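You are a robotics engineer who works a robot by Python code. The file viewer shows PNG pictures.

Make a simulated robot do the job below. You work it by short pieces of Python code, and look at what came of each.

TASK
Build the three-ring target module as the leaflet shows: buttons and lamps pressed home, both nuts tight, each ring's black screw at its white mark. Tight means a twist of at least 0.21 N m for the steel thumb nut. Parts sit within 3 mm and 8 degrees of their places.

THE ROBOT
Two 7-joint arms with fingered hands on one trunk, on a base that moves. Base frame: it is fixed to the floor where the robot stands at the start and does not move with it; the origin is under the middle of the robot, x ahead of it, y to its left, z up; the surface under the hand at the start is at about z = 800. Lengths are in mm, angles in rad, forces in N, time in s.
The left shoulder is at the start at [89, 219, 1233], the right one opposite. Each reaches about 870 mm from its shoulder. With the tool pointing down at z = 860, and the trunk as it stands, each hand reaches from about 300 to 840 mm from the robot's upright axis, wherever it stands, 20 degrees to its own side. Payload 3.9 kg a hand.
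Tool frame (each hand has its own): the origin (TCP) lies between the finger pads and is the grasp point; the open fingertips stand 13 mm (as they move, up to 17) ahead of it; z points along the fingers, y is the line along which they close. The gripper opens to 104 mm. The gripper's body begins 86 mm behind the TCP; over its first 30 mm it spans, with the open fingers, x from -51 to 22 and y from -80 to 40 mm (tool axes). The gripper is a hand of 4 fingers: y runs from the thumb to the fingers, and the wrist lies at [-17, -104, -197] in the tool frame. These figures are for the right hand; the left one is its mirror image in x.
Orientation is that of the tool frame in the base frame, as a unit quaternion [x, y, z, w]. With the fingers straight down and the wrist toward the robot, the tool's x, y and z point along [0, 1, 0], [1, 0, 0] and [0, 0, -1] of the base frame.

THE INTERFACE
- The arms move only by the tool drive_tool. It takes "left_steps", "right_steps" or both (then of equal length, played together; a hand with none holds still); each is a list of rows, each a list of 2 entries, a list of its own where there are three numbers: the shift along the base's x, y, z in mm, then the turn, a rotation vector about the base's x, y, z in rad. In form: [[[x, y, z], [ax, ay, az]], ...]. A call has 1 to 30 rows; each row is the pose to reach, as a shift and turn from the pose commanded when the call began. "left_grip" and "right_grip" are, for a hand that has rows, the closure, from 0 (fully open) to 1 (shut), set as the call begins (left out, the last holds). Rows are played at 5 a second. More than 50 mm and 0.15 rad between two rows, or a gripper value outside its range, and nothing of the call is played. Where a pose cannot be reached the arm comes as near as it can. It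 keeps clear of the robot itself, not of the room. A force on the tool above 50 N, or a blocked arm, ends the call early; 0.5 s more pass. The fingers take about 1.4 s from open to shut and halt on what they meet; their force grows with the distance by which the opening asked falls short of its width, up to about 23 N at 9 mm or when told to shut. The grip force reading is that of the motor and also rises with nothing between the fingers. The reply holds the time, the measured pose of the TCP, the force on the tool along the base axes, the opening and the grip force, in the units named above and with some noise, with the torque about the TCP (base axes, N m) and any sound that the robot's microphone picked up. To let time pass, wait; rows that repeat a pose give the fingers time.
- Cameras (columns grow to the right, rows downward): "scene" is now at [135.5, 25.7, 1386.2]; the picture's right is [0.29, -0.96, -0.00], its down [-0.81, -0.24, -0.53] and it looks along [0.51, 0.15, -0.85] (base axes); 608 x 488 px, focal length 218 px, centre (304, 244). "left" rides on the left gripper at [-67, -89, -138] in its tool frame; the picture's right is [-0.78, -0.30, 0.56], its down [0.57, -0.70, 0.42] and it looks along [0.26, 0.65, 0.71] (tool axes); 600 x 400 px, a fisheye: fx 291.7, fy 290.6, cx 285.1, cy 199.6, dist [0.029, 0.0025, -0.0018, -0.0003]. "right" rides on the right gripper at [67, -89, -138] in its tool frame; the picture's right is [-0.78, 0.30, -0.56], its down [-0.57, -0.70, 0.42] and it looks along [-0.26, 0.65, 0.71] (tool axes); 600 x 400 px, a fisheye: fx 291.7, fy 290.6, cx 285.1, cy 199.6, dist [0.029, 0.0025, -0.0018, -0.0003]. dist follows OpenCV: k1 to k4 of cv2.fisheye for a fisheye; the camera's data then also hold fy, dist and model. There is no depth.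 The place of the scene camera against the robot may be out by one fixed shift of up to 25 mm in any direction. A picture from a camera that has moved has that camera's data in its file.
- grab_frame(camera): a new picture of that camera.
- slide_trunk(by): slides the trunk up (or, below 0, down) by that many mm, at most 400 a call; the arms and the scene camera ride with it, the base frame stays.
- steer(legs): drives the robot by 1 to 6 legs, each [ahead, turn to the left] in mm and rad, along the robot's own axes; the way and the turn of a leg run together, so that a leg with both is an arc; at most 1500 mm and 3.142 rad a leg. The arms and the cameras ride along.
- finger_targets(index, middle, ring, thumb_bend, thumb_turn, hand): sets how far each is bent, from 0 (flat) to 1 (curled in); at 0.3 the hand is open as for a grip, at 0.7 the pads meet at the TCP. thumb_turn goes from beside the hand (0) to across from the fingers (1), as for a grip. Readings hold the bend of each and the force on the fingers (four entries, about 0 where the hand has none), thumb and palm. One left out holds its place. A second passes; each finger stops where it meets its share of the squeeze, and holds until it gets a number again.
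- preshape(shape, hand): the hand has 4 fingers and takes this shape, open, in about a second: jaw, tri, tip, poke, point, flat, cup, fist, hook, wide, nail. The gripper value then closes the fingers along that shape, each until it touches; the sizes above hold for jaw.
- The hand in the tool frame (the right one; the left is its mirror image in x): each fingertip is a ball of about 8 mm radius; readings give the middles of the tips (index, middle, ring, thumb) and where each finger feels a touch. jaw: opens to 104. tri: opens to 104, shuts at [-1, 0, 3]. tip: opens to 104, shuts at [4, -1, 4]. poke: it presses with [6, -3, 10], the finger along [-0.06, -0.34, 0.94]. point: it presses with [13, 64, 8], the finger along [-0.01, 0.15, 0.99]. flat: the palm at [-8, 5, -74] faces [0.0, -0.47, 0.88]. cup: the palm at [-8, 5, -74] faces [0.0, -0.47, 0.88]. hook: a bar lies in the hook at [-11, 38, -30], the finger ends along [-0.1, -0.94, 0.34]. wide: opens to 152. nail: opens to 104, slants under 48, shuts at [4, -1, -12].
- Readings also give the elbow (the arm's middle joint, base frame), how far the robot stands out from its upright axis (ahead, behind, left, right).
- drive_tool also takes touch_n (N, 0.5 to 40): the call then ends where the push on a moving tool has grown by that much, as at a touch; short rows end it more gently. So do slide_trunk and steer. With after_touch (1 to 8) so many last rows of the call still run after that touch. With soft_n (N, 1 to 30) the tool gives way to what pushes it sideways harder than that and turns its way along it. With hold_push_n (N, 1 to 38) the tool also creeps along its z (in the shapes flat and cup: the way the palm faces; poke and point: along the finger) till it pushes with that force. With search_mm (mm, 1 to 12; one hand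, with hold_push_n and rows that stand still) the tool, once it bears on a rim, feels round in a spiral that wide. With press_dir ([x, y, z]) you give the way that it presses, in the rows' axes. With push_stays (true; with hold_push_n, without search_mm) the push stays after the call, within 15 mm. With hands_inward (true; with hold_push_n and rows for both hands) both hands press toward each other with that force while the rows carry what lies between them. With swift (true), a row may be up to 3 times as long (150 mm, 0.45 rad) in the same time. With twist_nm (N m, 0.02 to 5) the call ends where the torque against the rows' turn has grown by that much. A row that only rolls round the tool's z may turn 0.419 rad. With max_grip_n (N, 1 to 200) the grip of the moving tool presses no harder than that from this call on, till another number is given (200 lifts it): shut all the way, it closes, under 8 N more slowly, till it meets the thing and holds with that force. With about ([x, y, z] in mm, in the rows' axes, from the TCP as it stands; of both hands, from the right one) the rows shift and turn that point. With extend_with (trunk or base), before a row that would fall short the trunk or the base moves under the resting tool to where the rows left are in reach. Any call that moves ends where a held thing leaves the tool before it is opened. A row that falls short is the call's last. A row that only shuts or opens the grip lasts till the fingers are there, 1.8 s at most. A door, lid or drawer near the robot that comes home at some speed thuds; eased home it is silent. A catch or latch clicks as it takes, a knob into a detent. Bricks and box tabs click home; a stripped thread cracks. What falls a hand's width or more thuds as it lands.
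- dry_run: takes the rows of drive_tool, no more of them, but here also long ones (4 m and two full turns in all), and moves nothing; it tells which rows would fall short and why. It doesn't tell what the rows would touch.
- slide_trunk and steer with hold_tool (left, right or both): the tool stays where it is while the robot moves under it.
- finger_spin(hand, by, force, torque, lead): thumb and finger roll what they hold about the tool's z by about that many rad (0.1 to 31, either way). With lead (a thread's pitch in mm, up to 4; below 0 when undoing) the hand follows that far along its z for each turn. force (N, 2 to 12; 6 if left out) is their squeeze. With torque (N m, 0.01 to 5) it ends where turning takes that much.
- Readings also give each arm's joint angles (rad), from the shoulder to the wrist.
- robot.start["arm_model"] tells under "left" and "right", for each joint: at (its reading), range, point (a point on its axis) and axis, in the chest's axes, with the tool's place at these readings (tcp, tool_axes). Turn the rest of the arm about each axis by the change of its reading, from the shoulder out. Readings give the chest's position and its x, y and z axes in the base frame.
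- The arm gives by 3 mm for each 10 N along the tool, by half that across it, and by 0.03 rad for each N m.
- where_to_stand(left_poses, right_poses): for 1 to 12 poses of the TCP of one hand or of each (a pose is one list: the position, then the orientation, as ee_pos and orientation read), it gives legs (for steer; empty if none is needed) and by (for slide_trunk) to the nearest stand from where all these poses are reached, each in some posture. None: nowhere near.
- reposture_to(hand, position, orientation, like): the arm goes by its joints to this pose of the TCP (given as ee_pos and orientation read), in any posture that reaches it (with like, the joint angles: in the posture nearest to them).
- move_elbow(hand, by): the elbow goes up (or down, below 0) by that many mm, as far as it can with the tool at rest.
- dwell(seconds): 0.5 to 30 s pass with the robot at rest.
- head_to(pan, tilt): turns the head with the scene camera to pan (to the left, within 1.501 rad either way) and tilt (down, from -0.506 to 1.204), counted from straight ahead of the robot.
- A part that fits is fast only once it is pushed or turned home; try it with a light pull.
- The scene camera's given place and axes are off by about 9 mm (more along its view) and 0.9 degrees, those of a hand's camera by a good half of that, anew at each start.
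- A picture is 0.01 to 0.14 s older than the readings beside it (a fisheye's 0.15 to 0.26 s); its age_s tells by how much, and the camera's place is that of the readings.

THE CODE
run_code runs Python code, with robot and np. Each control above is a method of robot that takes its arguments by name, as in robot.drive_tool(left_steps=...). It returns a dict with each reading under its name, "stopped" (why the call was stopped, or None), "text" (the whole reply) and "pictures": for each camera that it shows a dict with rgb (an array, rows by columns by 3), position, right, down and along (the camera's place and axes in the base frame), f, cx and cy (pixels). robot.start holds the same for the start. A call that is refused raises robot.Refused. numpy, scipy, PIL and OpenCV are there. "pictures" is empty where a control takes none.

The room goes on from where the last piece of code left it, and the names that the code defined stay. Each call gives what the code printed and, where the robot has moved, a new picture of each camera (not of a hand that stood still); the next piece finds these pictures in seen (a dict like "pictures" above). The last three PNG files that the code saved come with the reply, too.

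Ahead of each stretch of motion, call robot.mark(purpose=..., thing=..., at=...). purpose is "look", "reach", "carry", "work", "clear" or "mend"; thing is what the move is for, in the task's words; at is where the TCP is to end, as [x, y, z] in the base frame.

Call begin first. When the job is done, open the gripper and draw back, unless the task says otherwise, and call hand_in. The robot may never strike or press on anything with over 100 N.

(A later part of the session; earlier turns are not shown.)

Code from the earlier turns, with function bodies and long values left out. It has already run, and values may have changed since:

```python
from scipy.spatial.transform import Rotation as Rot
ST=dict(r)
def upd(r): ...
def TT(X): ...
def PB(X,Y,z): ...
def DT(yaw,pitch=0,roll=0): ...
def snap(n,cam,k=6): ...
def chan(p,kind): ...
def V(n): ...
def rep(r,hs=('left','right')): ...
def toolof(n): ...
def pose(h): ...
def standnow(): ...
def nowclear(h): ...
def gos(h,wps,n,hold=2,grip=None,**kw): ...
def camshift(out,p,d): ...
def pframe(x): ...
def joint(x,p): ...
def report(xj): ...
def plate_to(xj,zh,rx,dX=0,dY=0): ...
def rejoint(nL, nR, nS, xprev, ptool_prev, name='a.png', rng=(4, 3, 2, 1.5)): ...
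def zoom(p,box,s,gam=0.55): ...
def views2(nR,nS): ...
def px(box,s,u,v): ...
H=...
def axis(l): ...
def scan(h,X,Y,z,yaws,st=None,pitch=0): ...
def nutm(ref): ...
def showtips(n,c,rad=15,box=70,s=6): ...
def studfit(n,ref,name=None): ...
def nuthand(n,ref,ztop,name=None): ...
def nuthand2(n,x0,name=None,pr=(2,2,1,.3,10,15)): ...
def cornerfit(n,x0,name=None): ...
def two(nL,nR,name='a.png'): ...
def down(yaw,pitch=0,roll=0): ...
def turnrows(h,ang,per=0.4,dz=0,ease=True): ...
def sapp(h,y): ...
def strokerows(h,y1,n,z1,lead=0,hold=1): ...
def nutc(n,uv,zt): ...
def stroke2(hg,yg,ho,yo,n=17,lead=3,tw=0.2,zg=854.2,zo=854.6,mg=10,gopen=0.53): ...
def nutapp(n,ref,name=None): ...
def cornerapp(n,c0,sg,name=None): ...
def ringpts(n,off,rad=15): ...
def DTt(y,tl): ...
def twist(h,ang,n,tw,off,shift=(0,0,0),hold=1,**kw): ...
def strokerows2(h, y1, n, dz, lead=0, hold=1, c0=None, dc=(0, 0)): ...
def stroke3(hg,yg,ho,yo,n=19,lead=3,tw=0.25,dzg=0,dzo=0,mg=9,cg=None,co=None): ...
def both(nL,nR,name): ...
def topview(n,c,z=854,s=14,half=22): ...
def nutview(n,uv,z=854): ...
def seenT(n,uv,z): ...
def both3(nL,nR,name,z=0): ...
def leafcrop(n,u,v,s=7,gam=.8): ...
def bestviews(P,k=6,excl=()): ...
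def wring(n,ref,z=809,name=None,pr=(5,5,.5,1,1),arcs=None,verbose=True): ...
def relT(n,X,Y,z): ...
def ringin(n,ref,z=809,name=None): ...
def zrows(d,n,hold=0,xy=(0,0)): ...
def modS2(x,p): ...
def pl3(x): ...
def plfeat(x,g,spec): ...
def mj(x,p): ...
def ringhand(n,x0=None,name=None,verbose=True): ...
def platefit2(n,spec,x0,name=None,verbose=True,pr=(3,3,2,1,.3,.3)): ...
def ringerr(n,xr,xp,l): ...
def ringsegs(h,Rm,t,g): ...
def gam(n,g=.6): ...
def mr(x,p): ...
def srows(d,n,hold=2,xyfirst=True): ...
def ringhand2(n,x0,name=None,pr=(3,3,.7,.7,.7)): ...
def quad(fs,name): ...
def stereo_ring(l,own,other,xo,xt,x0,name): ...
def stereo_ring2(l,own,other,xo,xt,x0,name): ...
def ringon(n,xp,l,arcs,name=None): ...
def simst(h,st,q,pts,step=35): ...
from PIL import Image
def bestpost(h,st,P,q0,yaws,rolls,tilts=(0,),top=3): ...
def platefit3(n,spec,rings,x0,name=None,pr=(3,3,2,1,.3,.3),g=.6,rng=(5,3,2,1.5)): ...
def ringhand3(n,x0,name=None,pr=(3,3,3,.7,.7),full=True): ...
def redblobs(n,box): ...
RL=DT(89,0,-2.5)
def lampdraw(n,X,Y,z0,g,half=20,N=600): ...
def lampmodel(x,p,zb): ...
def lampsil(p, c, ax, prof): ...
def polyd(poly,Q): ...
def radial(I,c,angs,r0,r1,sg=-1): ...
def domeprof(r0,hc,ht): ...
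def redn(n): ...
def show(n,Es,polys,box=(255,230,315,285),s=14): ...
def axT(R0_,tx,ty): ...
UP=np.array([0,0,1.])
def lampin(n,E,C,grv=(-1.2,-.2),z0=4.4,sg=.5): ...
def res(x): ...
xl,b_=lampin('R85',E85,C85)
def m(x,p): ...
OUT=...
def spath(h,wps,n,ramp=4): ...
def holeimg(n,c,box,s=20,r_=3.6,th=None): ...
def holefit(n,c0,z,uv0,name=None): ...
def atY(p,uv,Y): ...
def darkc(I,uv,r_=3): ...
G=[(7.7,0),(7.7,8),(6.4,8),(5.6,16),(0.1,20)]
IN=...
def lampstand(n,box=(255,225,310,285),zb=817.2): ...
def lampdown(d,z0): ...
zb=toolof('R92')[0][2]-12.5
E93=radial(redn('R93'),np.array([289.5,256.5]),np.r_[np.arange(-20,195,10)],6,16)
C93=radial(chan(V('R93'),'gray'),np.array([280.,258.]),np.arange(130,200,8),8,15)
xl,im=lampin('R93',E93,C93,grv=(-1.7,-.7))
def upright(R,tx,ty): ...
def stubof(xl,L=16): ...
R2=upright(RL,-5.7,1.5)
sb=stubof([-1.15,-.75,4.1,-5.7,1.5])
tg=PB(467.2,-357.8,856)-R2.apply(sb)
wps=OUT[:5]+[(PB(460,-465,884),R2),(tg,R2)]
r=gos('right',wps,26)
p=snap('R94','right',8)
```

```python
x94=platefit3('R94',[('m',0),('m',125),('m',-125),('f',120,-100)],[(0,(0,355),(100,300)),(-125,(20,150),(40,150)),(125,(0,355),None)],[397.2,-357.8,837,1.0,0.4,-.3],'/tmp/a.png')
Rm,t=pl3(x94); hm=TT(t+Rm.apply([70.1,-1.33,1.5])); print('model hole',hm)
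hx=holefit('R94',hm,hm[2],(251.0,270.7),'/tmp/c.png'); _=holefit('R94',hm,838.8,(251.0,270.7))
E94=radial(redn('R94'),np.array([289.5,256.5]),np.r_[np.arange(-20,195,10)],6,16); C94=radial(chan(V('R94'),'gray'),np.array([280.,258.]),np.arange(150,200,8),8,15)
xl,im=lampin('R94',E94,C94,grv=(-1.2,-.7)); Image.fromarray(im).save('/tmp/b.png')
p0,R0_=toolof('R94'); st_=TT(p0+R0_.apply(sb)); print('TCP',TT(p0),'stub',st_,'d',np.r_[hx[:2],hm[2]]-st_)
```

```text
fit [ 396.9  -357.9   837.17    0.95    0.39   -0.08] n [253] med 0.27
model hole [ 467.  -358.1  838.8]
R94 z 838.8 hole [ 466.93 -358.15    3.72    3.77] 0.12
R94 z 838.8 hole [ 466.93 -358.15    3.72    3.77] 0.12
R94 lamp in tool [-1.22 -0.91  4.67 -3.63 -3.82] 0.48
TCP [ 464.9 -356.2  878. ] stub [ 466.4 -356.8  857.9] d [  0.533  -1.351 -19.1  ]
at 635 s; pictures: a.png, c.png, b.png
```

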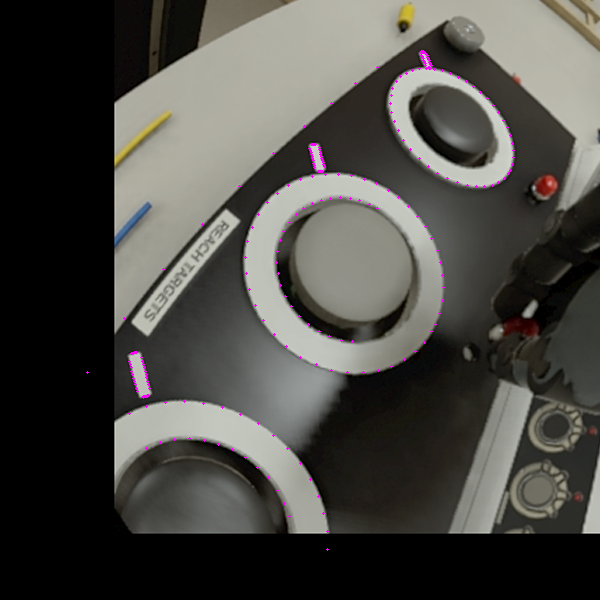

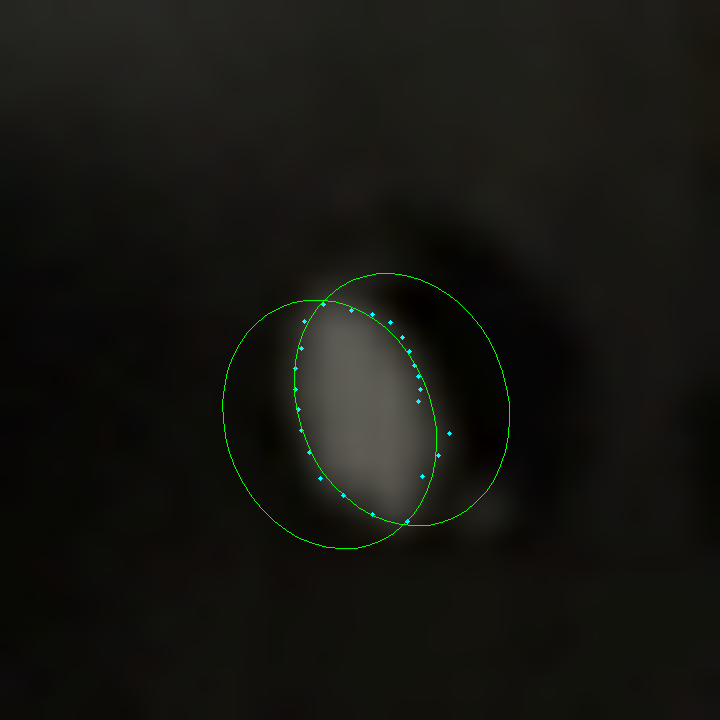

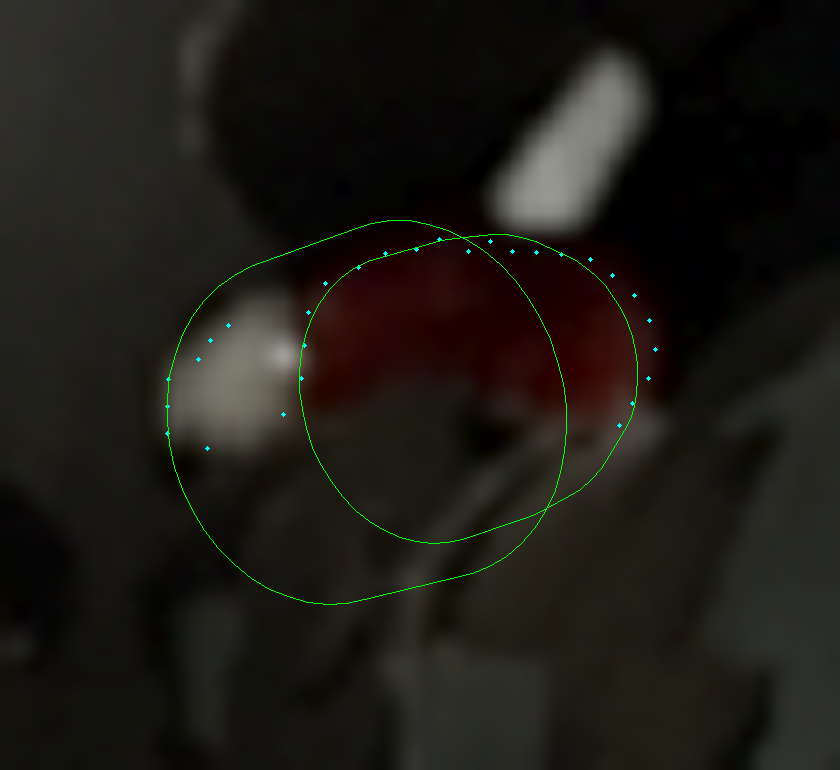

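```python
robot.mark(purpose='work',thing='red lamp',at=PB(465.5,-357,854).tolist())
def lampin_go(d,z0,zend=851.5):
    zs=[z0-2,z0-6,z0-10,864,862]+list(np.arange(860.5,zend-.1,-1.5)); zs=[z for i,z in enumerate(zs) if z<z0 and (i==0 or z<min(zs[:i]))]
    rows=[[PB(d[0]*min(1,.5*(i+1)),d[1]*min(1,.5*(i+1)),z-z0).round(2).tolist(),[0,0,0]] for i,z in enumerate(zs)]
    r=upd(robot.drive_tool(right_steps=rows,touch_n=4.5,max_grip_n=9)); rep(r,('right',)); print(r.get('right_touch'),ST['right_fingertips']); return r
r=lampin_go((0.7,-1.1),878)
p=snap('R95','right',8)
Image.fromarray(np.hstack([zoom(V(n),(245,215,325,305),8,.5) for n in ('R94','R95')])).save('/tmp/b.png')
```

```text
t 637.8 stopped: stopped in row 12 (right hand): the force on the tool changed by as much as was asked; the commanded pose now lies on the row's line, as far along as the tool got
  right T [ 465.1 -358.   854.4] yawT 89.4 tiltT [5.4 1.5] F [ 0.  -0.3  2. ] Tq [ 0.    0.01 -0.01] gap 6.0 gf 8.9 [4.6, 4.8, 0.0, 0.1, 8.4, 0.0]
  >> heard: snap
[[4.1, 6.8, 5.3], [-6.2, 4.7, 5.1], None, [-0.9, -6.3, 3.6]] [[8.1, 10.0, 4.3], [-10.6, 8.3, 3.0], [-29.8, -4.6, -63.9], [-1.5, -11.6, 1.6]]
at 638 s; pictures: scene, right, b.png
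```

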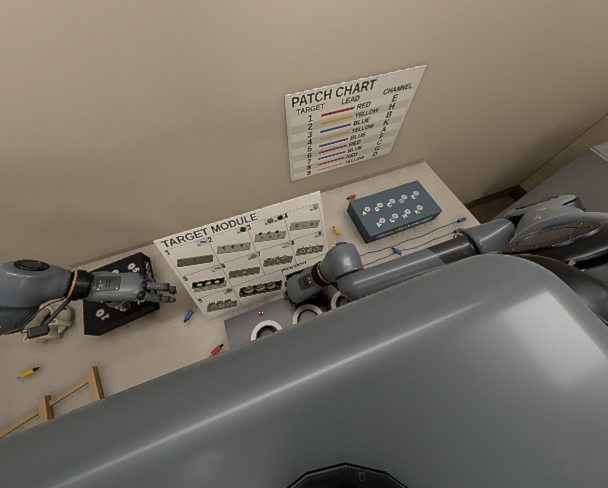

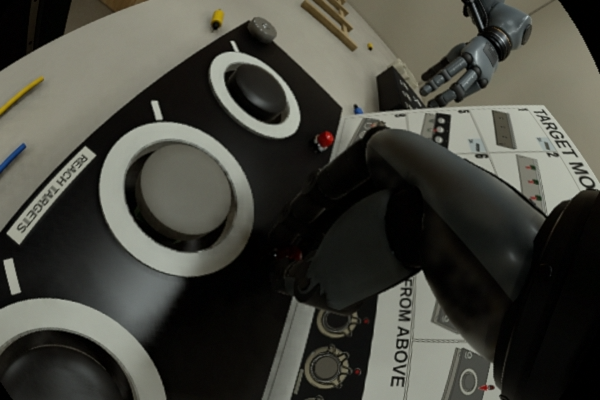

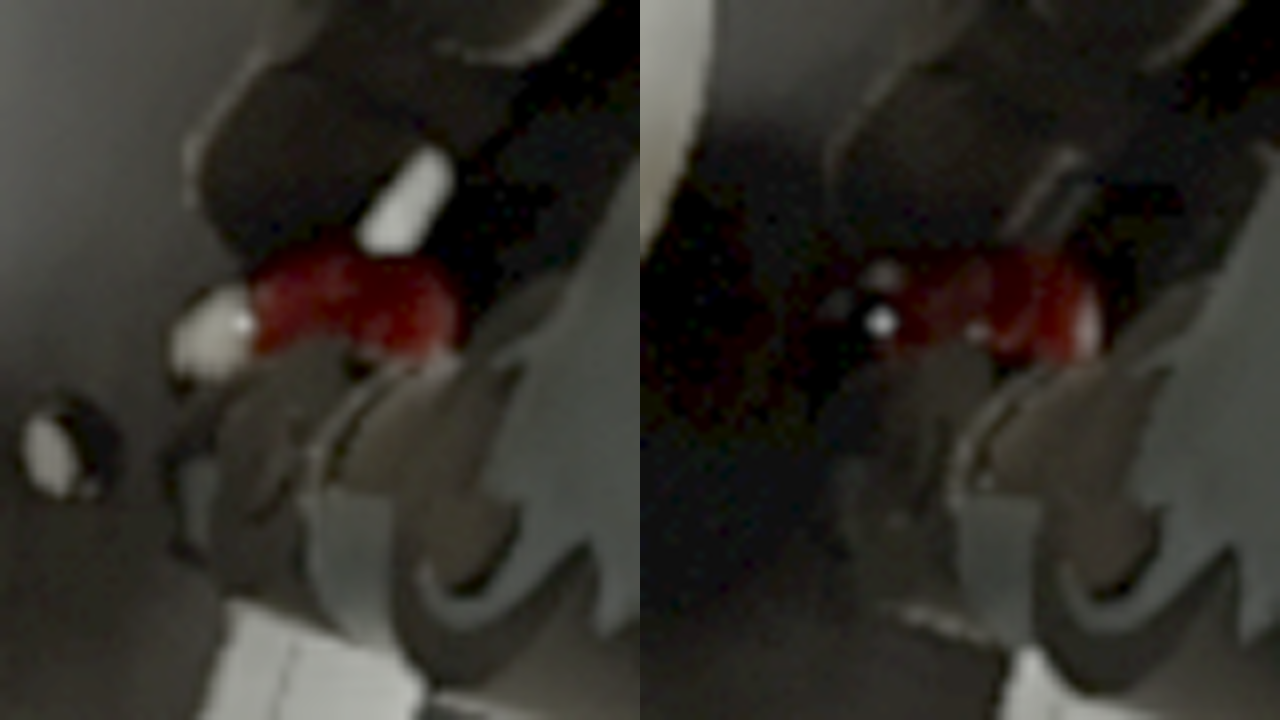

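```python
r=upd(robot.drive_tool(right_steps=[[[0,0,z],[0,0,0]] for z in (-2,-3.5,-3.5,-3.5)])); rep(r,('right',)); print(r.get('right_mean force'),r.get('right_touch'))
p=snap('R96','right',8)
SPm=[('m',0),('m',125),('m',-125),('f',120,-60)]; RGm=[(0,(0,355),(100,300)),(-125,(20,150),(40,150)),(125,(0,355),None)]
x95=platefit3('R95',SPm,RGm,x94); x96=platefit3('R96',SPm,RGm,x95)
for n,x in (('R94',x94),('R95',x95),('R96',x96)): print(n,'TCP in plate',pl3(x)[0].inv().apply(toolof(n)[0]-pl3(x)[1]).round(2))
ims=[]
for n,x in (('R94',x94),('R96',x96)):
    Rm,t=pl3(x); c=TT(t+Rm.apply([70.1,123.67,1.5])); ims.append(lampdraw(n,*c,G,half=20,N=600))
Image.fromarray(np.hstack(ims)).save('/tmp/b.png')
```

```text
t 638.6 stopped: None
  right T [ 466.  -357.9  853.9] yawT 89.4 tiltT [5.7 1.6] F [-0.8 -3.4  8.7] Tq [-0.02 -0.    0.04] gap 6.4 gf 9.2 [5.0, 5.6, 0.1, 0.0, 11.4, 0.0]
[0.17, -2.75, 7.47] [[4.5, 6.9, 5.2], [-6.6, 4.3, 4.5], None, [-1.1, -6.0, 4.1]]
fit [ 397.6  -358.35  837.88    1.09    0.38    0.15] n [242] med 0.31
fit [ 398.61 -358.02  837.49    1.08    0.34    0.  ] n [236] med 0.33
R94 TCP in plate [68.08  0.89 40.71]
R95 TCP in plate [68.1  -1.1  17.06]
R96 TCP in plate [68.05 -1.13 16.54]
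at 639 s; pictures: scene, b.png
```

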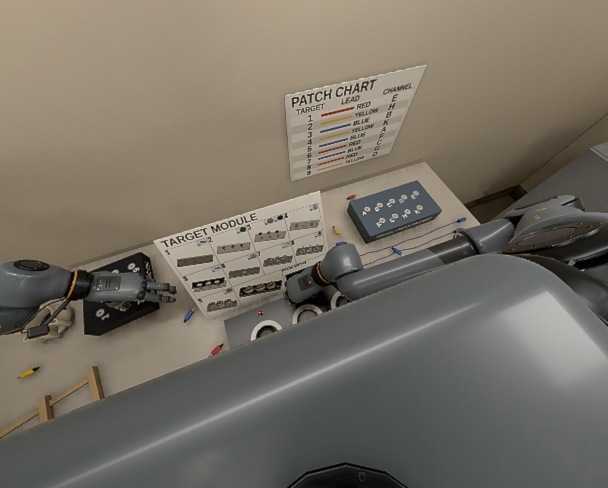

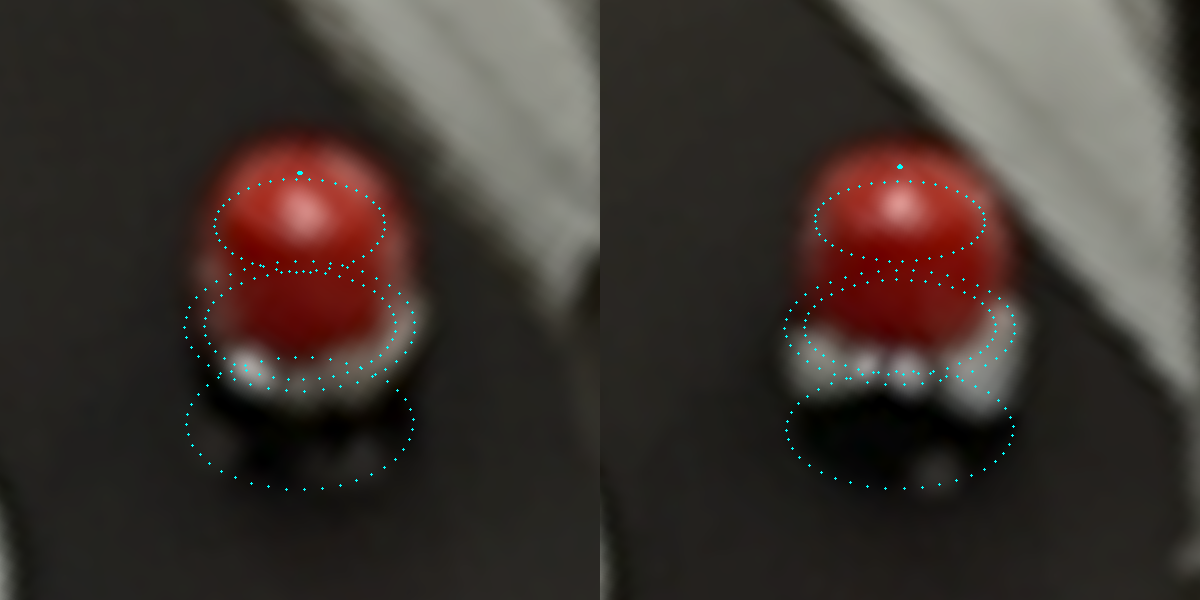

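```python
robot.mark(purpose='clear',thing='red lamp',at=PB(463,-365,882).tolist())
rows=[[[0,0,2],[0,0,0]],[[0,0,3.5],[0,0,0]]]+[[PB(0,y,z).round(2).tolist(),[0,0,0]] for y,z in ((0,8),(0,18),(-2,28),(-12,32))]
r=upd(robot.drive_tool(right_steps=rows,right_grip=0.76)); rep(r,('right',))
robot.mark(purpose='reach',thing='red lamp',at=PB(803,-283,830).tolist())
r=gos('right',IN,21,hold=0); nowclear('right')
p=snap('R97','right'); b=redblobs('R97',(280,100,350,190)); print(b,[H(p,uv,830) for uv in b])
P2=[(TT(pose('right')[0]),RL),((803,-380,866),RL),((802,-290,856),RL),((802,-283,829),RL)]
q=simst('right',standnow(),np.array(ST['right_joint angles']),P2)
pl=snap('L80','left',12); Image.fromarray(zoom(pl,(255,15,345,95),12,.6)).save('/tmp/b.png')
```

```text
t 640.3 stopped: None
  right T [ 466.1 -370.1  882.6] yawT 89.4 tiltT [5.6 1.5] F [ 1.2 -0.2  0.1] Tq [-0.02 -0.03  0.01] gap 25.5 gf 0.2 [0.0, 0.0, 0.1, 0.0, 0.0, 0.0]
t 645.0 stopped: None
  right T [ 801.5 -481.   878.8] yawT 88.9 tiltT [ 2.5 -0.2] F [-0.3  0.5 -0.1] Tq [ 0.   -0.02  0.02] gap 25.5 gf 0.0 [0.0, 0.0, 0.1, 0.0, 0.0, 0.1]
right [1.077, 0.794, -1.454, 1.115, 2.217, -0.838, -1.449] elbow [ 524.2 -665.2 1266.6] [('ringf/W', 24), ('wr/W', 25), ('palm/W', 26)]
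[array([310.787, 123.463])] [array([ 802.2, -284.1,  830. ])]
  [ 803 -380  866] True [ 1.13  0.61 -1.52  1.09  2.15 -0.72 -1.28] elbow [ 546. -615. 1257.] worst (23, 'ringf/W') end [('ringf/W', 23), ('wr/W', 24)]
  [ 802 -290  856] True [ 1.17  0.38 -1.55  0.94  2.1  -0.68 -1.18] elbow [ 556. -549. 1244.] worst (23, 'ringf/W') end [('ringf/W', 24), ('cam/L', 25)]
  [ 802 -283  829] True [ 1.12  0.26 -1.5   0.75  2.1  -0.71 -1.28] elbow [ 547. -520. 1222.] worst (19, 'fore2/L') end [('fore2/L', 19), ('cam/L', 22)]
at 645 s; pictures: scene, right, b.png
```

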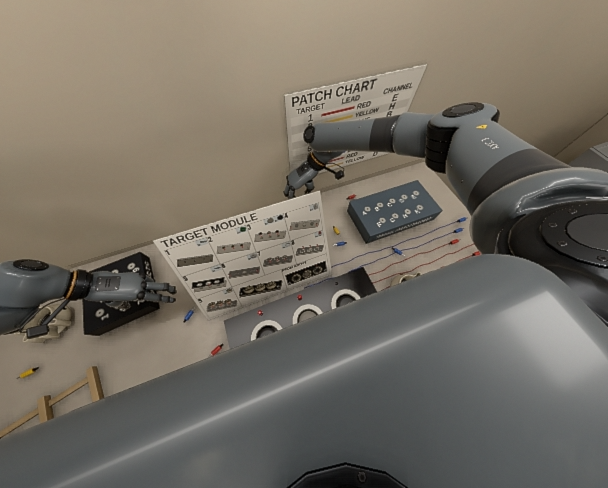

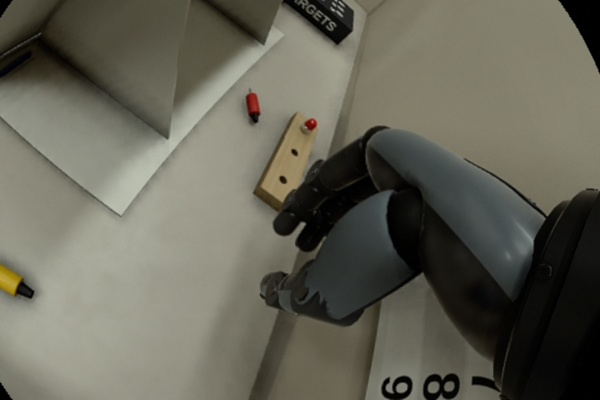

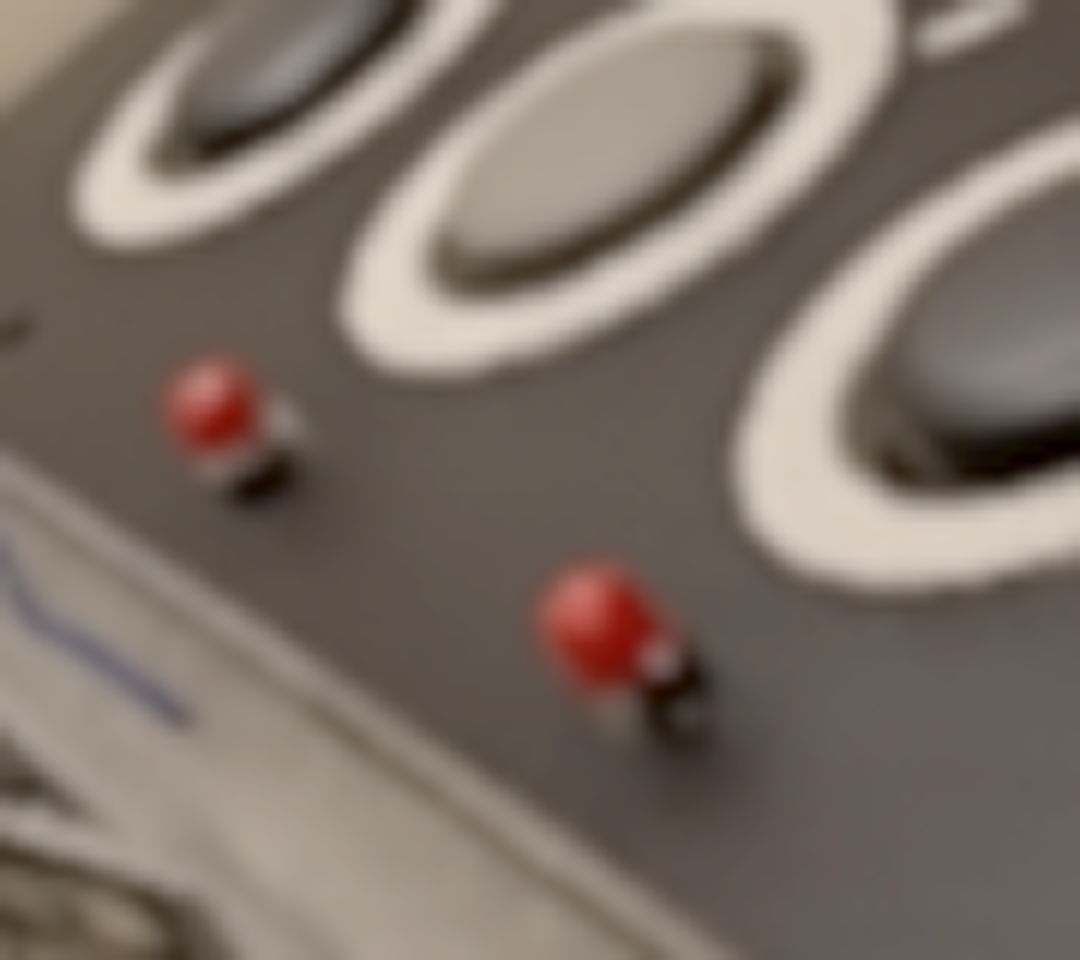

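```python
RL3=DT(89,0,-2)
r=gos('right',[(PB(802,-370,868),RL3),(PB(801.5,-292,858),RL3),(PB(801.5,-283,848),RL3)],10); nowclear('right')
p=snap('R98','right'); c,im=lampstand('R98'); Image.fromarray(im).save('/tmp/b.png')
```

```text
t 647.5 stopped: None
  right T [ 800.9 -283.6  847.2] yawT 88.8 tiltT [2. 0.] F [-0.2  0.6 -0.3] Tq [0.   0.01 0.01] gap 25.5 gf 0.0 [0.0, 0.1, 0.1, 0.0, 0.0, 0.0]
right [1.15, 0.319, -1.532, 0.859, 2.108, -0.695, -1.206] elbow [ 552.1 -537.1 1236.2] [('cam/L', 22), ('ringf/W', 26), ('wr/W', 27)]
R98 lamp [ 805. -281.] 0.21 TCP [ 800.3 -283.6  847.4] in tool [-3.8  2.6 22.4]
at 648 s; pictures: scene, right, b.png
```

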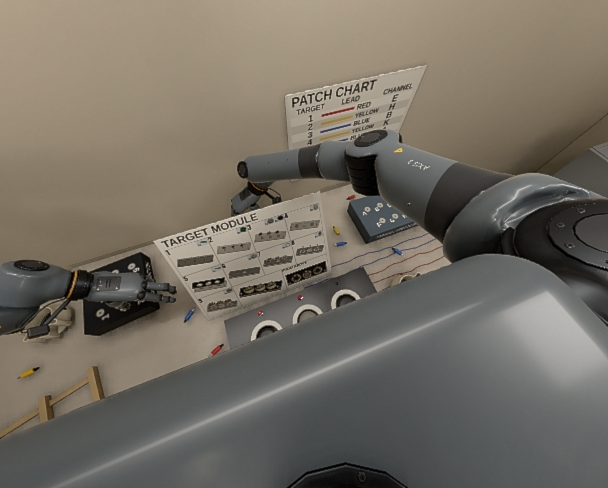

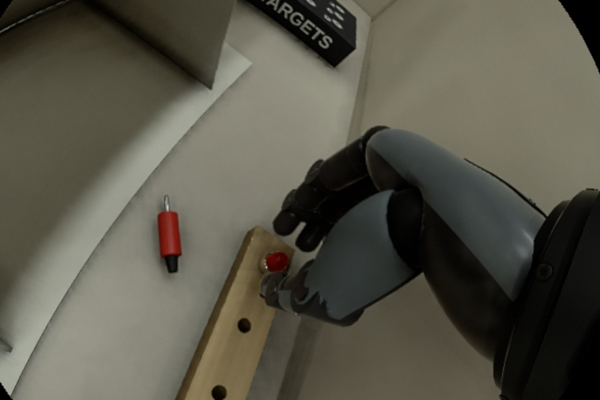

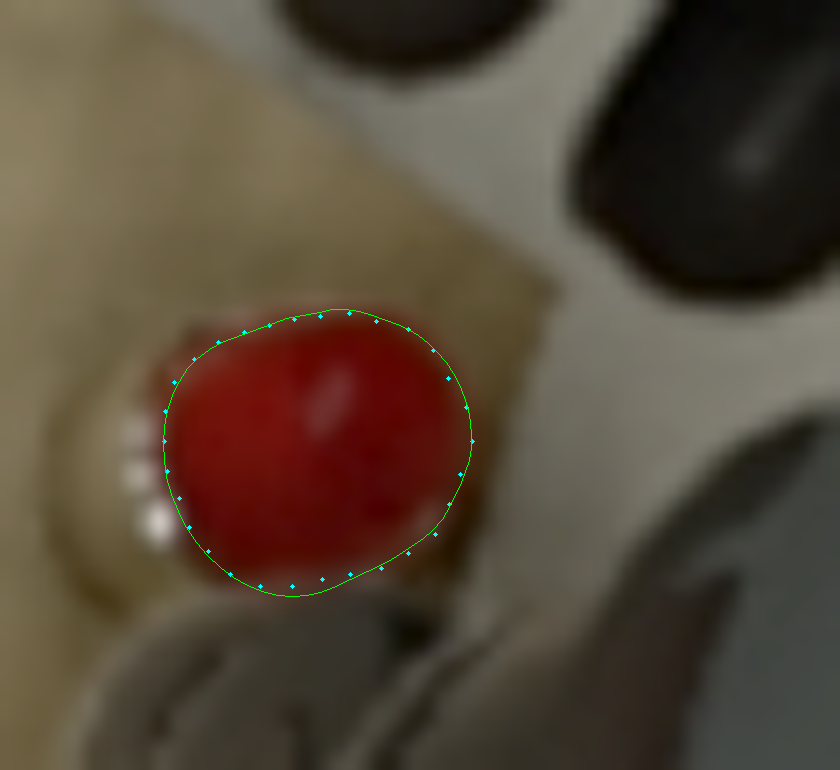

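```python
r=lampdown((2.7,1.0),-16.6)
p=snap('R99','right'); c,im=lampstand('R99',zb=817.4); Image.fromarray(im).save('/tmp/b.png')
```

```text
t 649.4 stopped: None
  right T [ 804.1 -280.7  829.9] yawT 88.8 tiltT [2. 0.] F [-0.   0.2 -0.1] Tq [ 0.05 -0.    0.02] gap 25.5 gf 0.0 [0.0, 0.0, 0.1, 0.0, 0.1, 0.0]
None [[9.0, 20.0, 4.2], [-10.6, 20.6, 3.0], [-30.5, -7.1, -54.1], [0.3, -20.9, 2.4]]
right [1.11, 0.218, -1.464, 0.679, 2.098, -0.747, -1.3] elbow [ 544.8 -512.3 1222.5] [('fore2/L', 20), ('ringf/W', 22), ('wr/W', 23)]
R99 lamp [ 805.  -280.8] 0.16 TCP [ 804.6 -280.5  829.5] in tool [-0.3 -0.3  4.1]
at 649 s; pictures: scene, right, b.png
```

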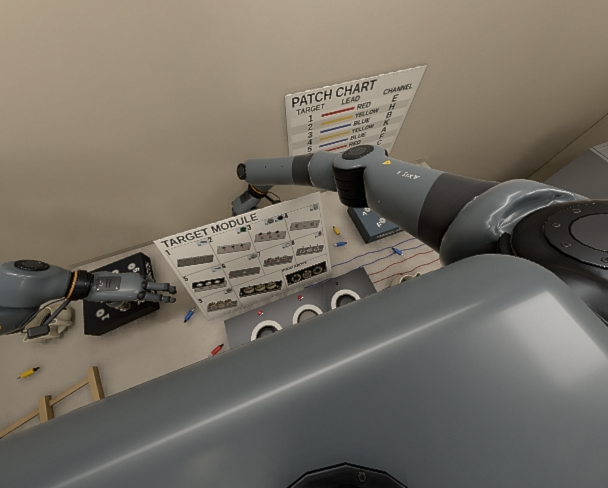

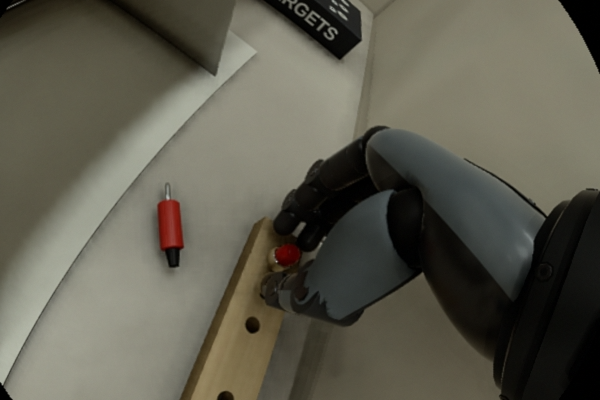

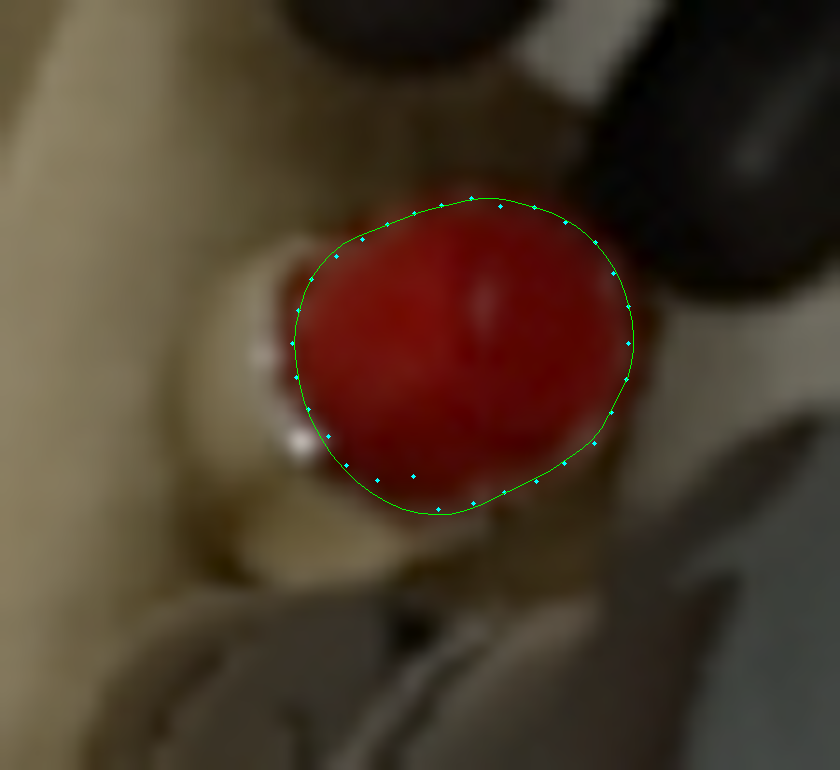

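```python
r=upd(robot.drive_tool(right_steps=[[PB(-1.4,0,0).tolist(),[0,0,0]]]*4,right_grip=1.0,max_grip_n=5)); rep(r,('right',)); print(r.get('right_touch'),ST['right_fingertips'],r.get('right_mean force'))
assert ST['right_finger forces'][4]>3
robot.mark(purpose='carry',thing='red lamp',at=PB(467,-483,854).tolist())
r=upd(robot.drive_tool(right_steps=srows((0,0,30),5,1))); rep(r,('right',)); print(r.get('right_touch'),ST['right_fingertips'],r.get('right_mean force'))
p=snap('R100','right',8)
E100=radial(redn('R100'),np.array([289.5,256.5]),np.r_[np.arange(-20,195,10)],6,16); C100=radial(chan(V('R100'),'gray'),np.array([280.,258.]),np.arange(130,200,8),8,15)
xl,im=lampin('R100',E100,C100,grv=(-1.5,-.7)); Image.fromarray(np.hstack([b_,im])).save('/tmp/b.png')
```

```text
t 650.6 stopped: None
  right T [ 802.3 -279.4  830.3] yawT 88.8 tiltT [2.  0.1] F [1.4 0.9 1.3] Tq [0.01 0.01 0.  ] gap 8.7 gf 3.8 [0.1, 1.0, 0.1, 0.0, 0.5, 0.0]
[None, [-5.8, 4.3, 4.8], None, [-0.7, -7.5, 4.9]] [[8.1, 10.0, 4.6], [-10.7, 9.2, 4.3], [-30.5, -7.1, -54.1], [-0.4, -16.0, 2.8]] [-0.1, -0.3, 0.24]
Traceback (most recent call last):
  File "code252", line 2, in <module>
    assert ST['right_finger forces'][4]>3
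           ^^^^^^^^^^^^^^^^^^^^^^^^^^^^^^
AssertionError
at 651 s; pictures: scene, right
```

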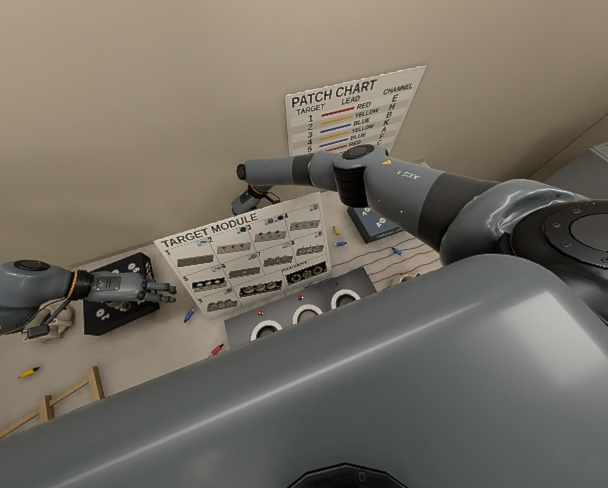

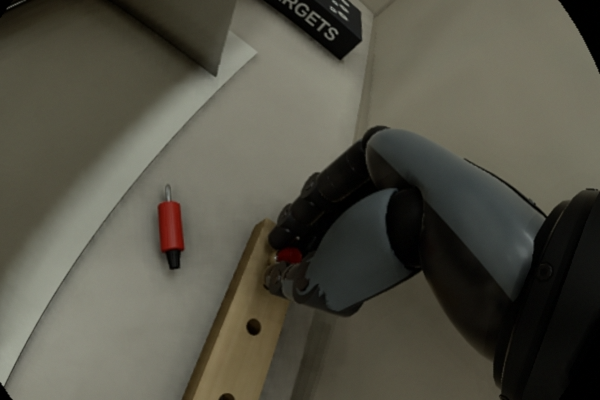

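```python
r=upd(robot.dwell(seconds=0.5)); rep(r,('right',)); print(r.get('right_touch'),ST['right_fingertips'],r.get('right_mean force'))
assert ST['right_finger forces'][4]>3
robot.mark(purpose='carry',thing='red lamp',at=PB(467,-483,854).tolist())
r=upd(robot.drive_tool(right_steps=srows((0,0,30),5,1))); rep(r,('right',)); print(r.get('right_touch'),ST['right_fingertips'],r.get('right_mean force'))
p=snap('R100','right',8)
E100=radial(redn('R100'),np.array([289.5,256.5]),np.r_[np.arange(-20,195,10)],6,16); C100=radial(chan(V('R100'),'gray'),np.array([280.,258.]),np.arange(130,200,8),8,15)
xl,im=lampin('R100',E100,C100,grv=(-1.5,-.7)); Image.fromarray(np.hstack([b_,im])).save('/tmp/b.png')
```

```text
t 651.2 stopped: None
  right T [ 802.1 -279.6  830.2] yawT 88.8 tiltT [2.  0.1] F [-1.   0.1  0.6] Tq [-0.02 -0.01  0.  ] gap 7.1 gf 3.5 [2.0, 1.1, 0.0, 0.1, 2.9, 0.0]
[[3.1, 4.8, 4.8], [-6.9, 5.1, 5.2], None, [-0.8, -8.4, 5.2]] [[8.8, 8.6, 4.3], [-10.7, 9.2, 4.3], [-30.6, -6.6, -57.9], [-0.2, -13.9, 3.3]] [-0.44, -0.07, 0.92]
Traceback (most recent call last):
  File "code253", line 2, in <module>
    assert ST['right_finger forces'][4]>3
           ^^^^^^^^^^^^^^^^^^^^^^^^^^^^^^
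AssertionError
at 651 s; pictures: scene
```

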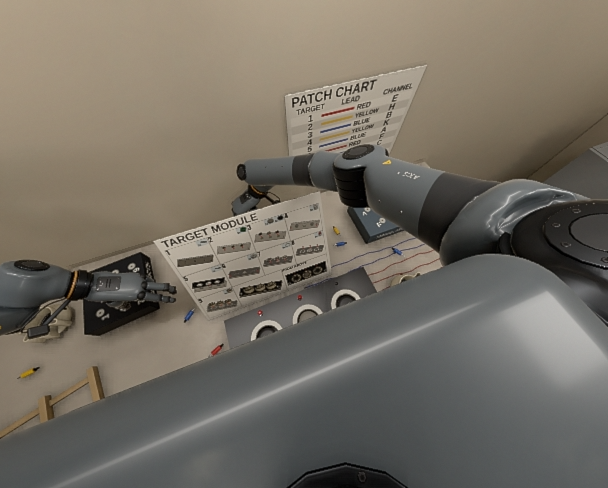

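```python
robot.mark(purpose='carry',thing='red lamp',at=PB(467,-483,854).tolist())
r=upd(robot.drive_tool(right_steps=srows((0,0,30),5,1),max_grip_n=6)); rep(r,('right',)); print(r.get('right_touch'),ST['right_fingertips'],r.get('right_mean force'))
p=snap('R100','right',8)
E100=radial(redn('R100'),np.array([289.5,256.5]),np.r_[np.arange(-20,195,10)],6,16); C100=radial(chan(V('R100'),'gray'),np.array([280.,258.]),np.arange(130,200,8),8,15)
xl,im=lampin('R100',E100,C100,grv=(-1.5,-.7)); Image.fromarray(np.hstack([b_,im])).save('/tmp/b.png')
```

```text
t 652.6 stopped: None
  right T [ 801.7 -280.3  860.3] yawT 88.8 tiltT [2.  0.1] F [ 0.1  0.4 -0.2] Tq [-0.01 -0.01  0.  ] gap 6.0 gf 4.0 [2.0, 1.5, 0.0, 0.0, 3.1, 0.0]
[[3.0, 4.5, 5.8], [-6.3, 5.0, 4.2], None, [-1.5, -6.2, 3.9]] [[6.5, 9.6, 3.9], [-10.4, 8.6, 2.7], [-30.3, -4.7, -60.8], [0.2, -13.0, 3.4]] None
R100 lamp in tool [-1.74 -2.21  4.51 -0.82  5.61] 0.11
at 653 s; pictures: scene, right, b.png
```

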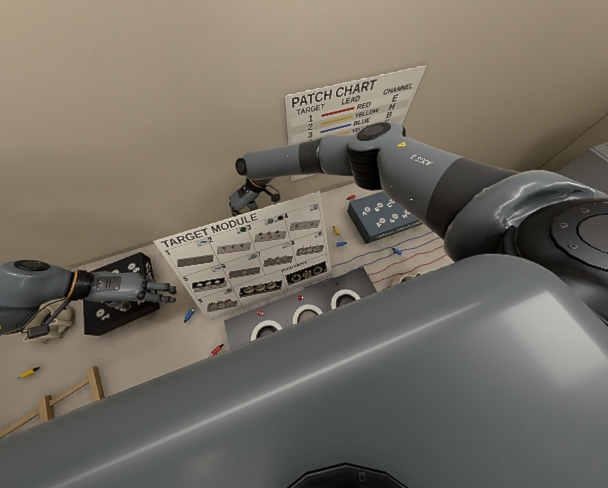

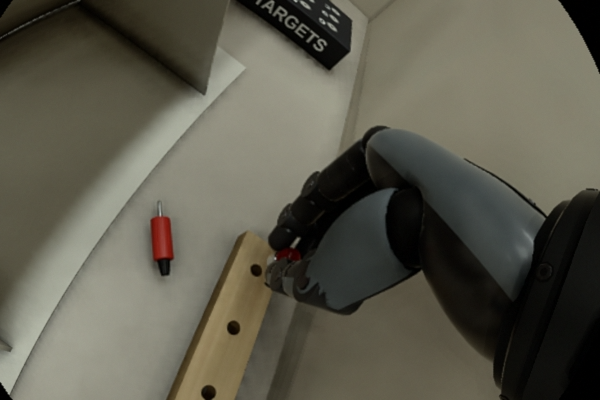

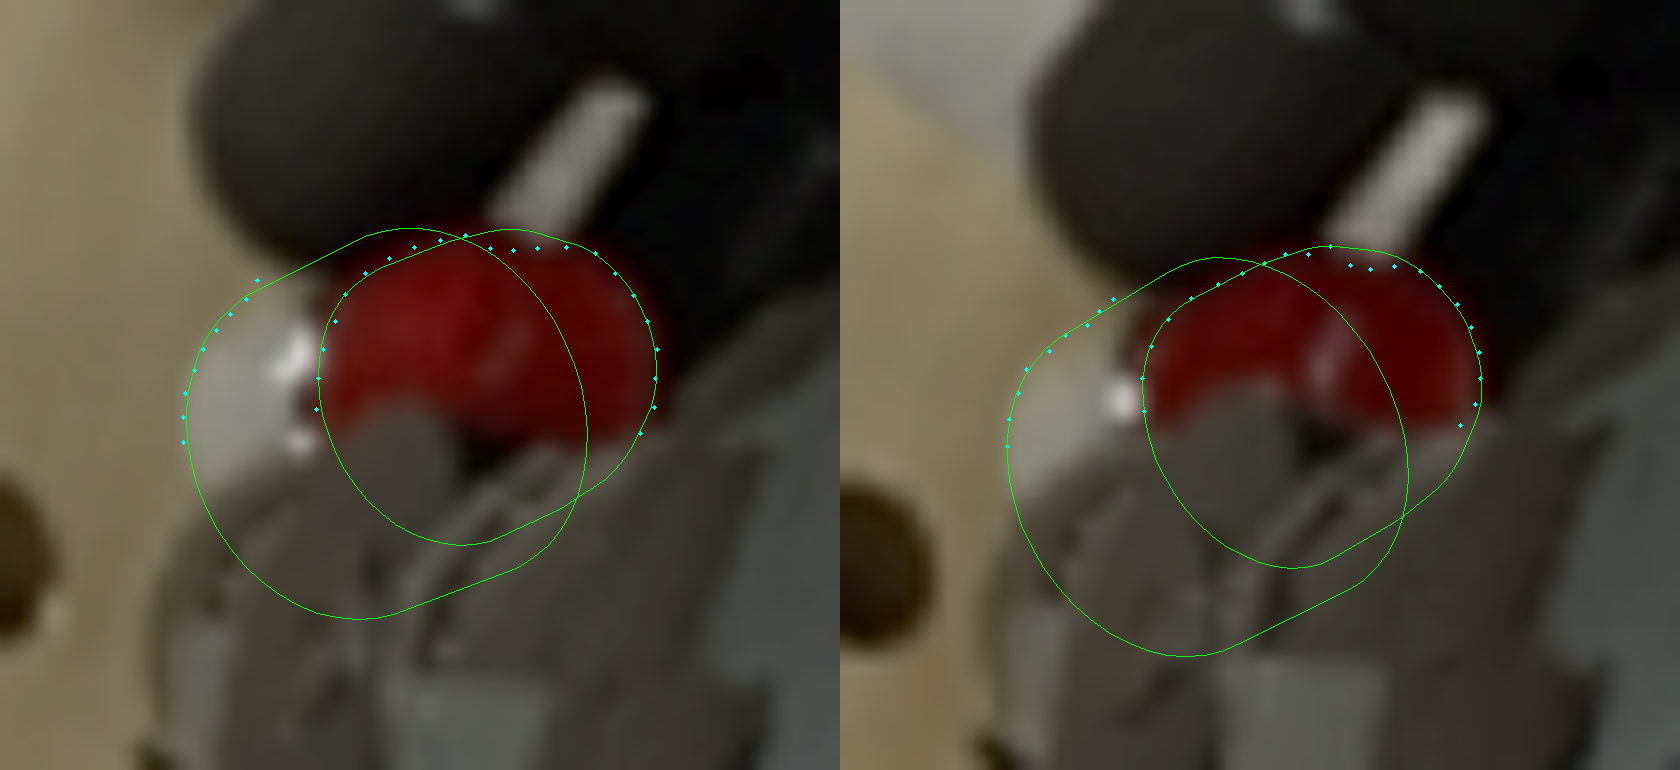

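```python
r=upd(robot.dwell(seconds=1)); rep(r,('right',)); print(r.get('right_touch'),ST['right_fingertips'])
p=snap('R101','right',8)
E101=radial(redn('R101'),np.array([289.5,256.5]),np.r_[np.arange(-20,195,10)],6,16); C101=radial(chan(V('R101'),'gray'),np.array([280.,258.]),np.arange(130,200,8),8,15)
xl2,im2=lampin('R101',E101,C101,grv=(-1.5,-.7)); print(np.median(E101-E100,axis=0),np.median(C101-C100,axis=0)); Image.fromarray(np.hstack([im,im2])).save('/tmp/b.png')
```

```text
t 653.6 stopped: None
  right T [ 801.6 -280.4  860.1] yawT 88.8 tiltT [2.  0.1] F [-0.1 -0.2 -0.9] Tq [ 0.04 -0.    0.01] gap 6.0 gf 4.6 [2.1, 1.4, 0.0, 0.0, 3.1, 0.0]
[[3.1, 5.5, 5.3], [-7.1, 4.6, 3.7], None, [-1.1, -6.1, 3.9]] [[6.5, 9.6, 3.9], [-10.4, 8.6, 2.7], [-30.3, -4.7, -60.8], [0.2, -13.0, 3.4]]
R101 lamp in tool [-1.74 -2.27  4.47 -0.44  3.53] 0.23
[0.009 0.017] [-0.099 -0.003]
at 654 s; pictures: scene, b.png
```

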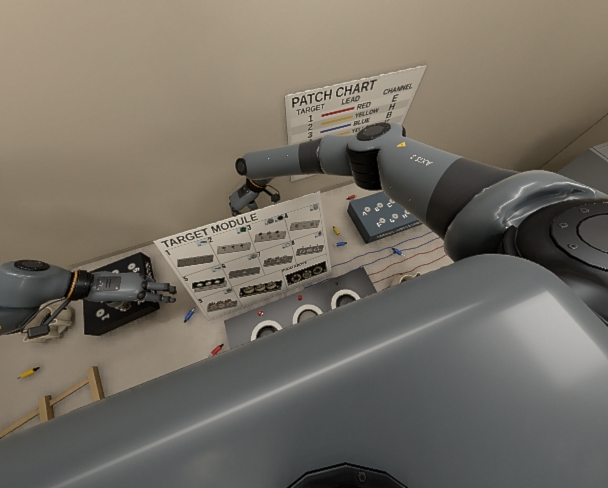

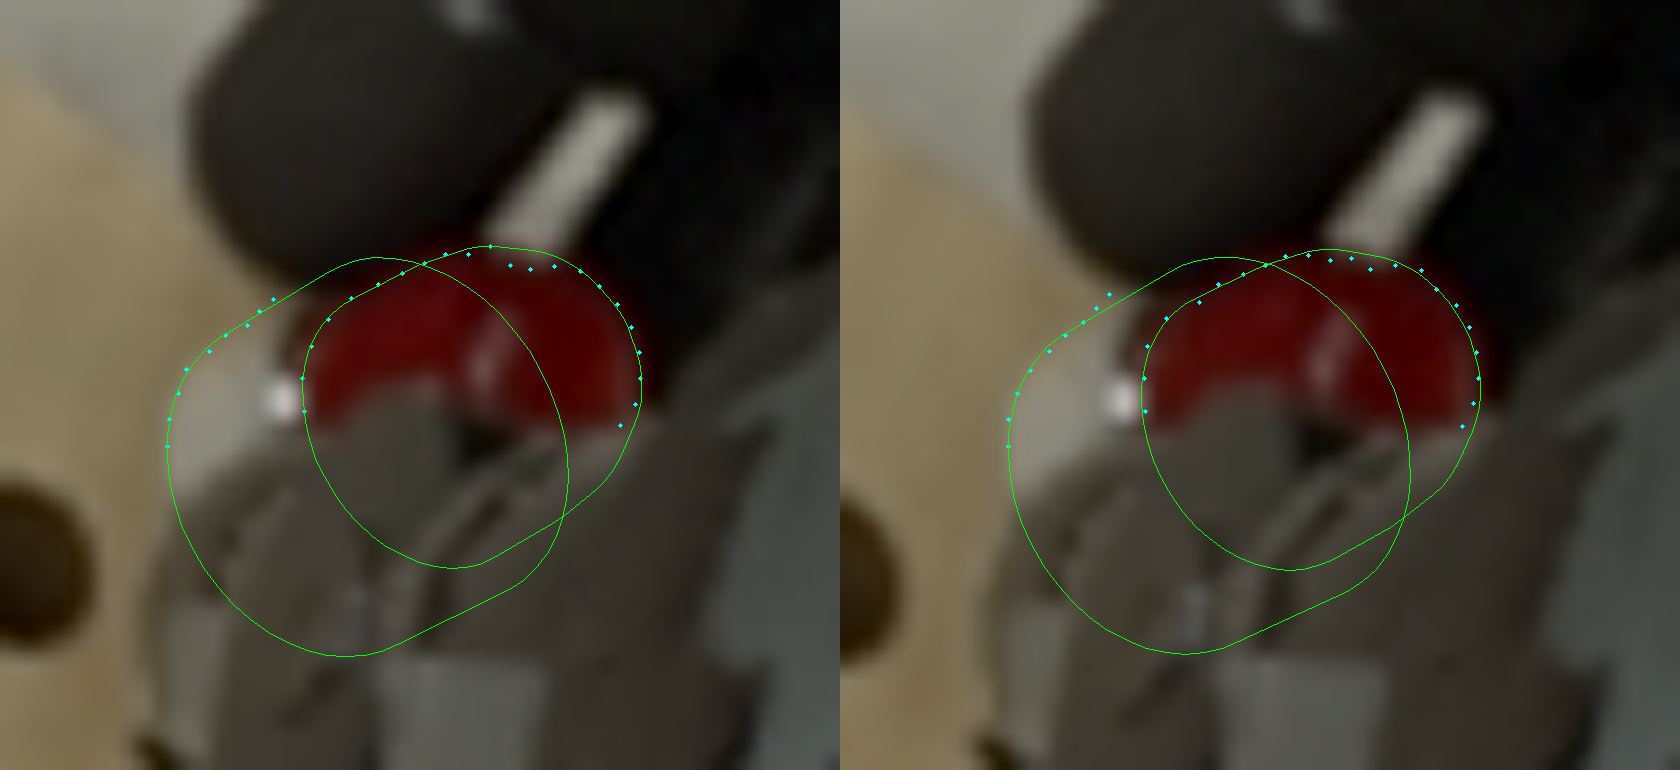

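```python
R3_=upright(RL,-1.3,3.2); sb=stubof([-1.7,-1.9,4.8,-1.3,3.2]); print(sb)
tg=PB(469.3,-482.9,855)-R3_.apply(sb); print(TT(tg))
wps=[(PB(802,-370,868),RL3)]+OUT[:4]+[(PB(480,-560,888),R3_),(tg,R3_)]
q=simst('right',standnow(),np.array(ST['right_joint angles']),[(TT(pose('right')[0]),pose('right')[1])]+[(TT(a),b) for a,b in wps])
r=gos('right',wps,26); nowclear('right'); print(r.get('right_touch'),ST['right_fingertips'])
p=snap('R102','right',8)
Image.fromarray(zoom(p,(215,205,335,315),8,.55)).save('/tmp/b.png')
```

```text
[-1.337 -2.795 20.8  ]
[ 467.5 -481.2  875.9]
  [ 802. -370.  868.] True [ 1.14  0.58 -1.53  1.06  2.16 -0.73 -1.28] elbow [ 547. -606. 1259.] worst (23, 'ringf/W') end [('ringf/W', 23), ('wr/W', 24)]
  [ 803. -450.  876.] True [ 1.1   0.73 -1.48  1.1   2.21 -0.8  -1.41] elbow [ 531. -650. 1266.] worst (23, 'ringf/W') end [('ringf/W', 23), ('wr/W', 24)]
  [ 792. -550.  888.] True [ 1.04  0.91 -1.41  1.1   2.27 -0.92 -1.58] elbow [ 506. -695. 1276.] worst (28, 'ringf/W') end [('fore2/W', 30), ('ringf/W', 34)]
  [ 720. -603.  900.] True [ 0.97  1.21 -1.45  1.45  2.31 -0.84 -1.6 ] elbow [ 451. -757. 1310.] worst (32, 'thumb/B1') end [('thumb/B1', 32), ('mid/L', 62)]
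  [ 565. -603.  900.] True [ 0.86  1.59 -1.57  2.03  2.23 -0.55 -1.58] elbow [ 364. -802. 1365.] worst (32, 'thumb/B1') end [('thumb/B1', 34), ('mid/L', 47)]
  [ 480. -560.  888.] True [ 0.78  1.66 -1.67  2.25  2.15 -0.37 -1.57] elbow [ 342. -808. 1370.] worst (49, 'mid/L') end [('ringf/L', 60), ('mid/L', 64)]
  [ 468. -481.  876.] True [ 0.81  1.49 -1.89  2.34  1.13 -0.16 -0.63] elbow [ 371. -800. 1334.] worst (49, 'ringf/L') end [('ringf/L', 52), ('mid/L', 57)]
t 659.3 stopped: None
  right T [ 468.3 -480.8  875.1] yawT 89.1 tiltT [1.1 3.3] F [-0.   0.3 -0.6] Tq [0.01 0.01 0.  ] gap 5.2 gf 4.5 [2.5, 1.5, 0.0, 0.1, 3.1, 0.0]
right [0.682, 1.503, -1.719, 2.353, 1.239, -0.23, -0.738] elbow [ 357.8 -803.8 1326.9] [('ringf/L', 52), ('mid/L', 58), ('thumb/L', 66)]
[[3.7, 3.7, 4.1], [-6.4, 3.8, 4.2], None, [-0.7, -6.5, 4.3]] [[6.4, 8.4, 3.7], [-11.1, 9.0, 3.8], [-30.3, -4.3, -62.7], [0.2, -13.0, 3.4]]
at 659 s; pictures: scene, right, b.png
```

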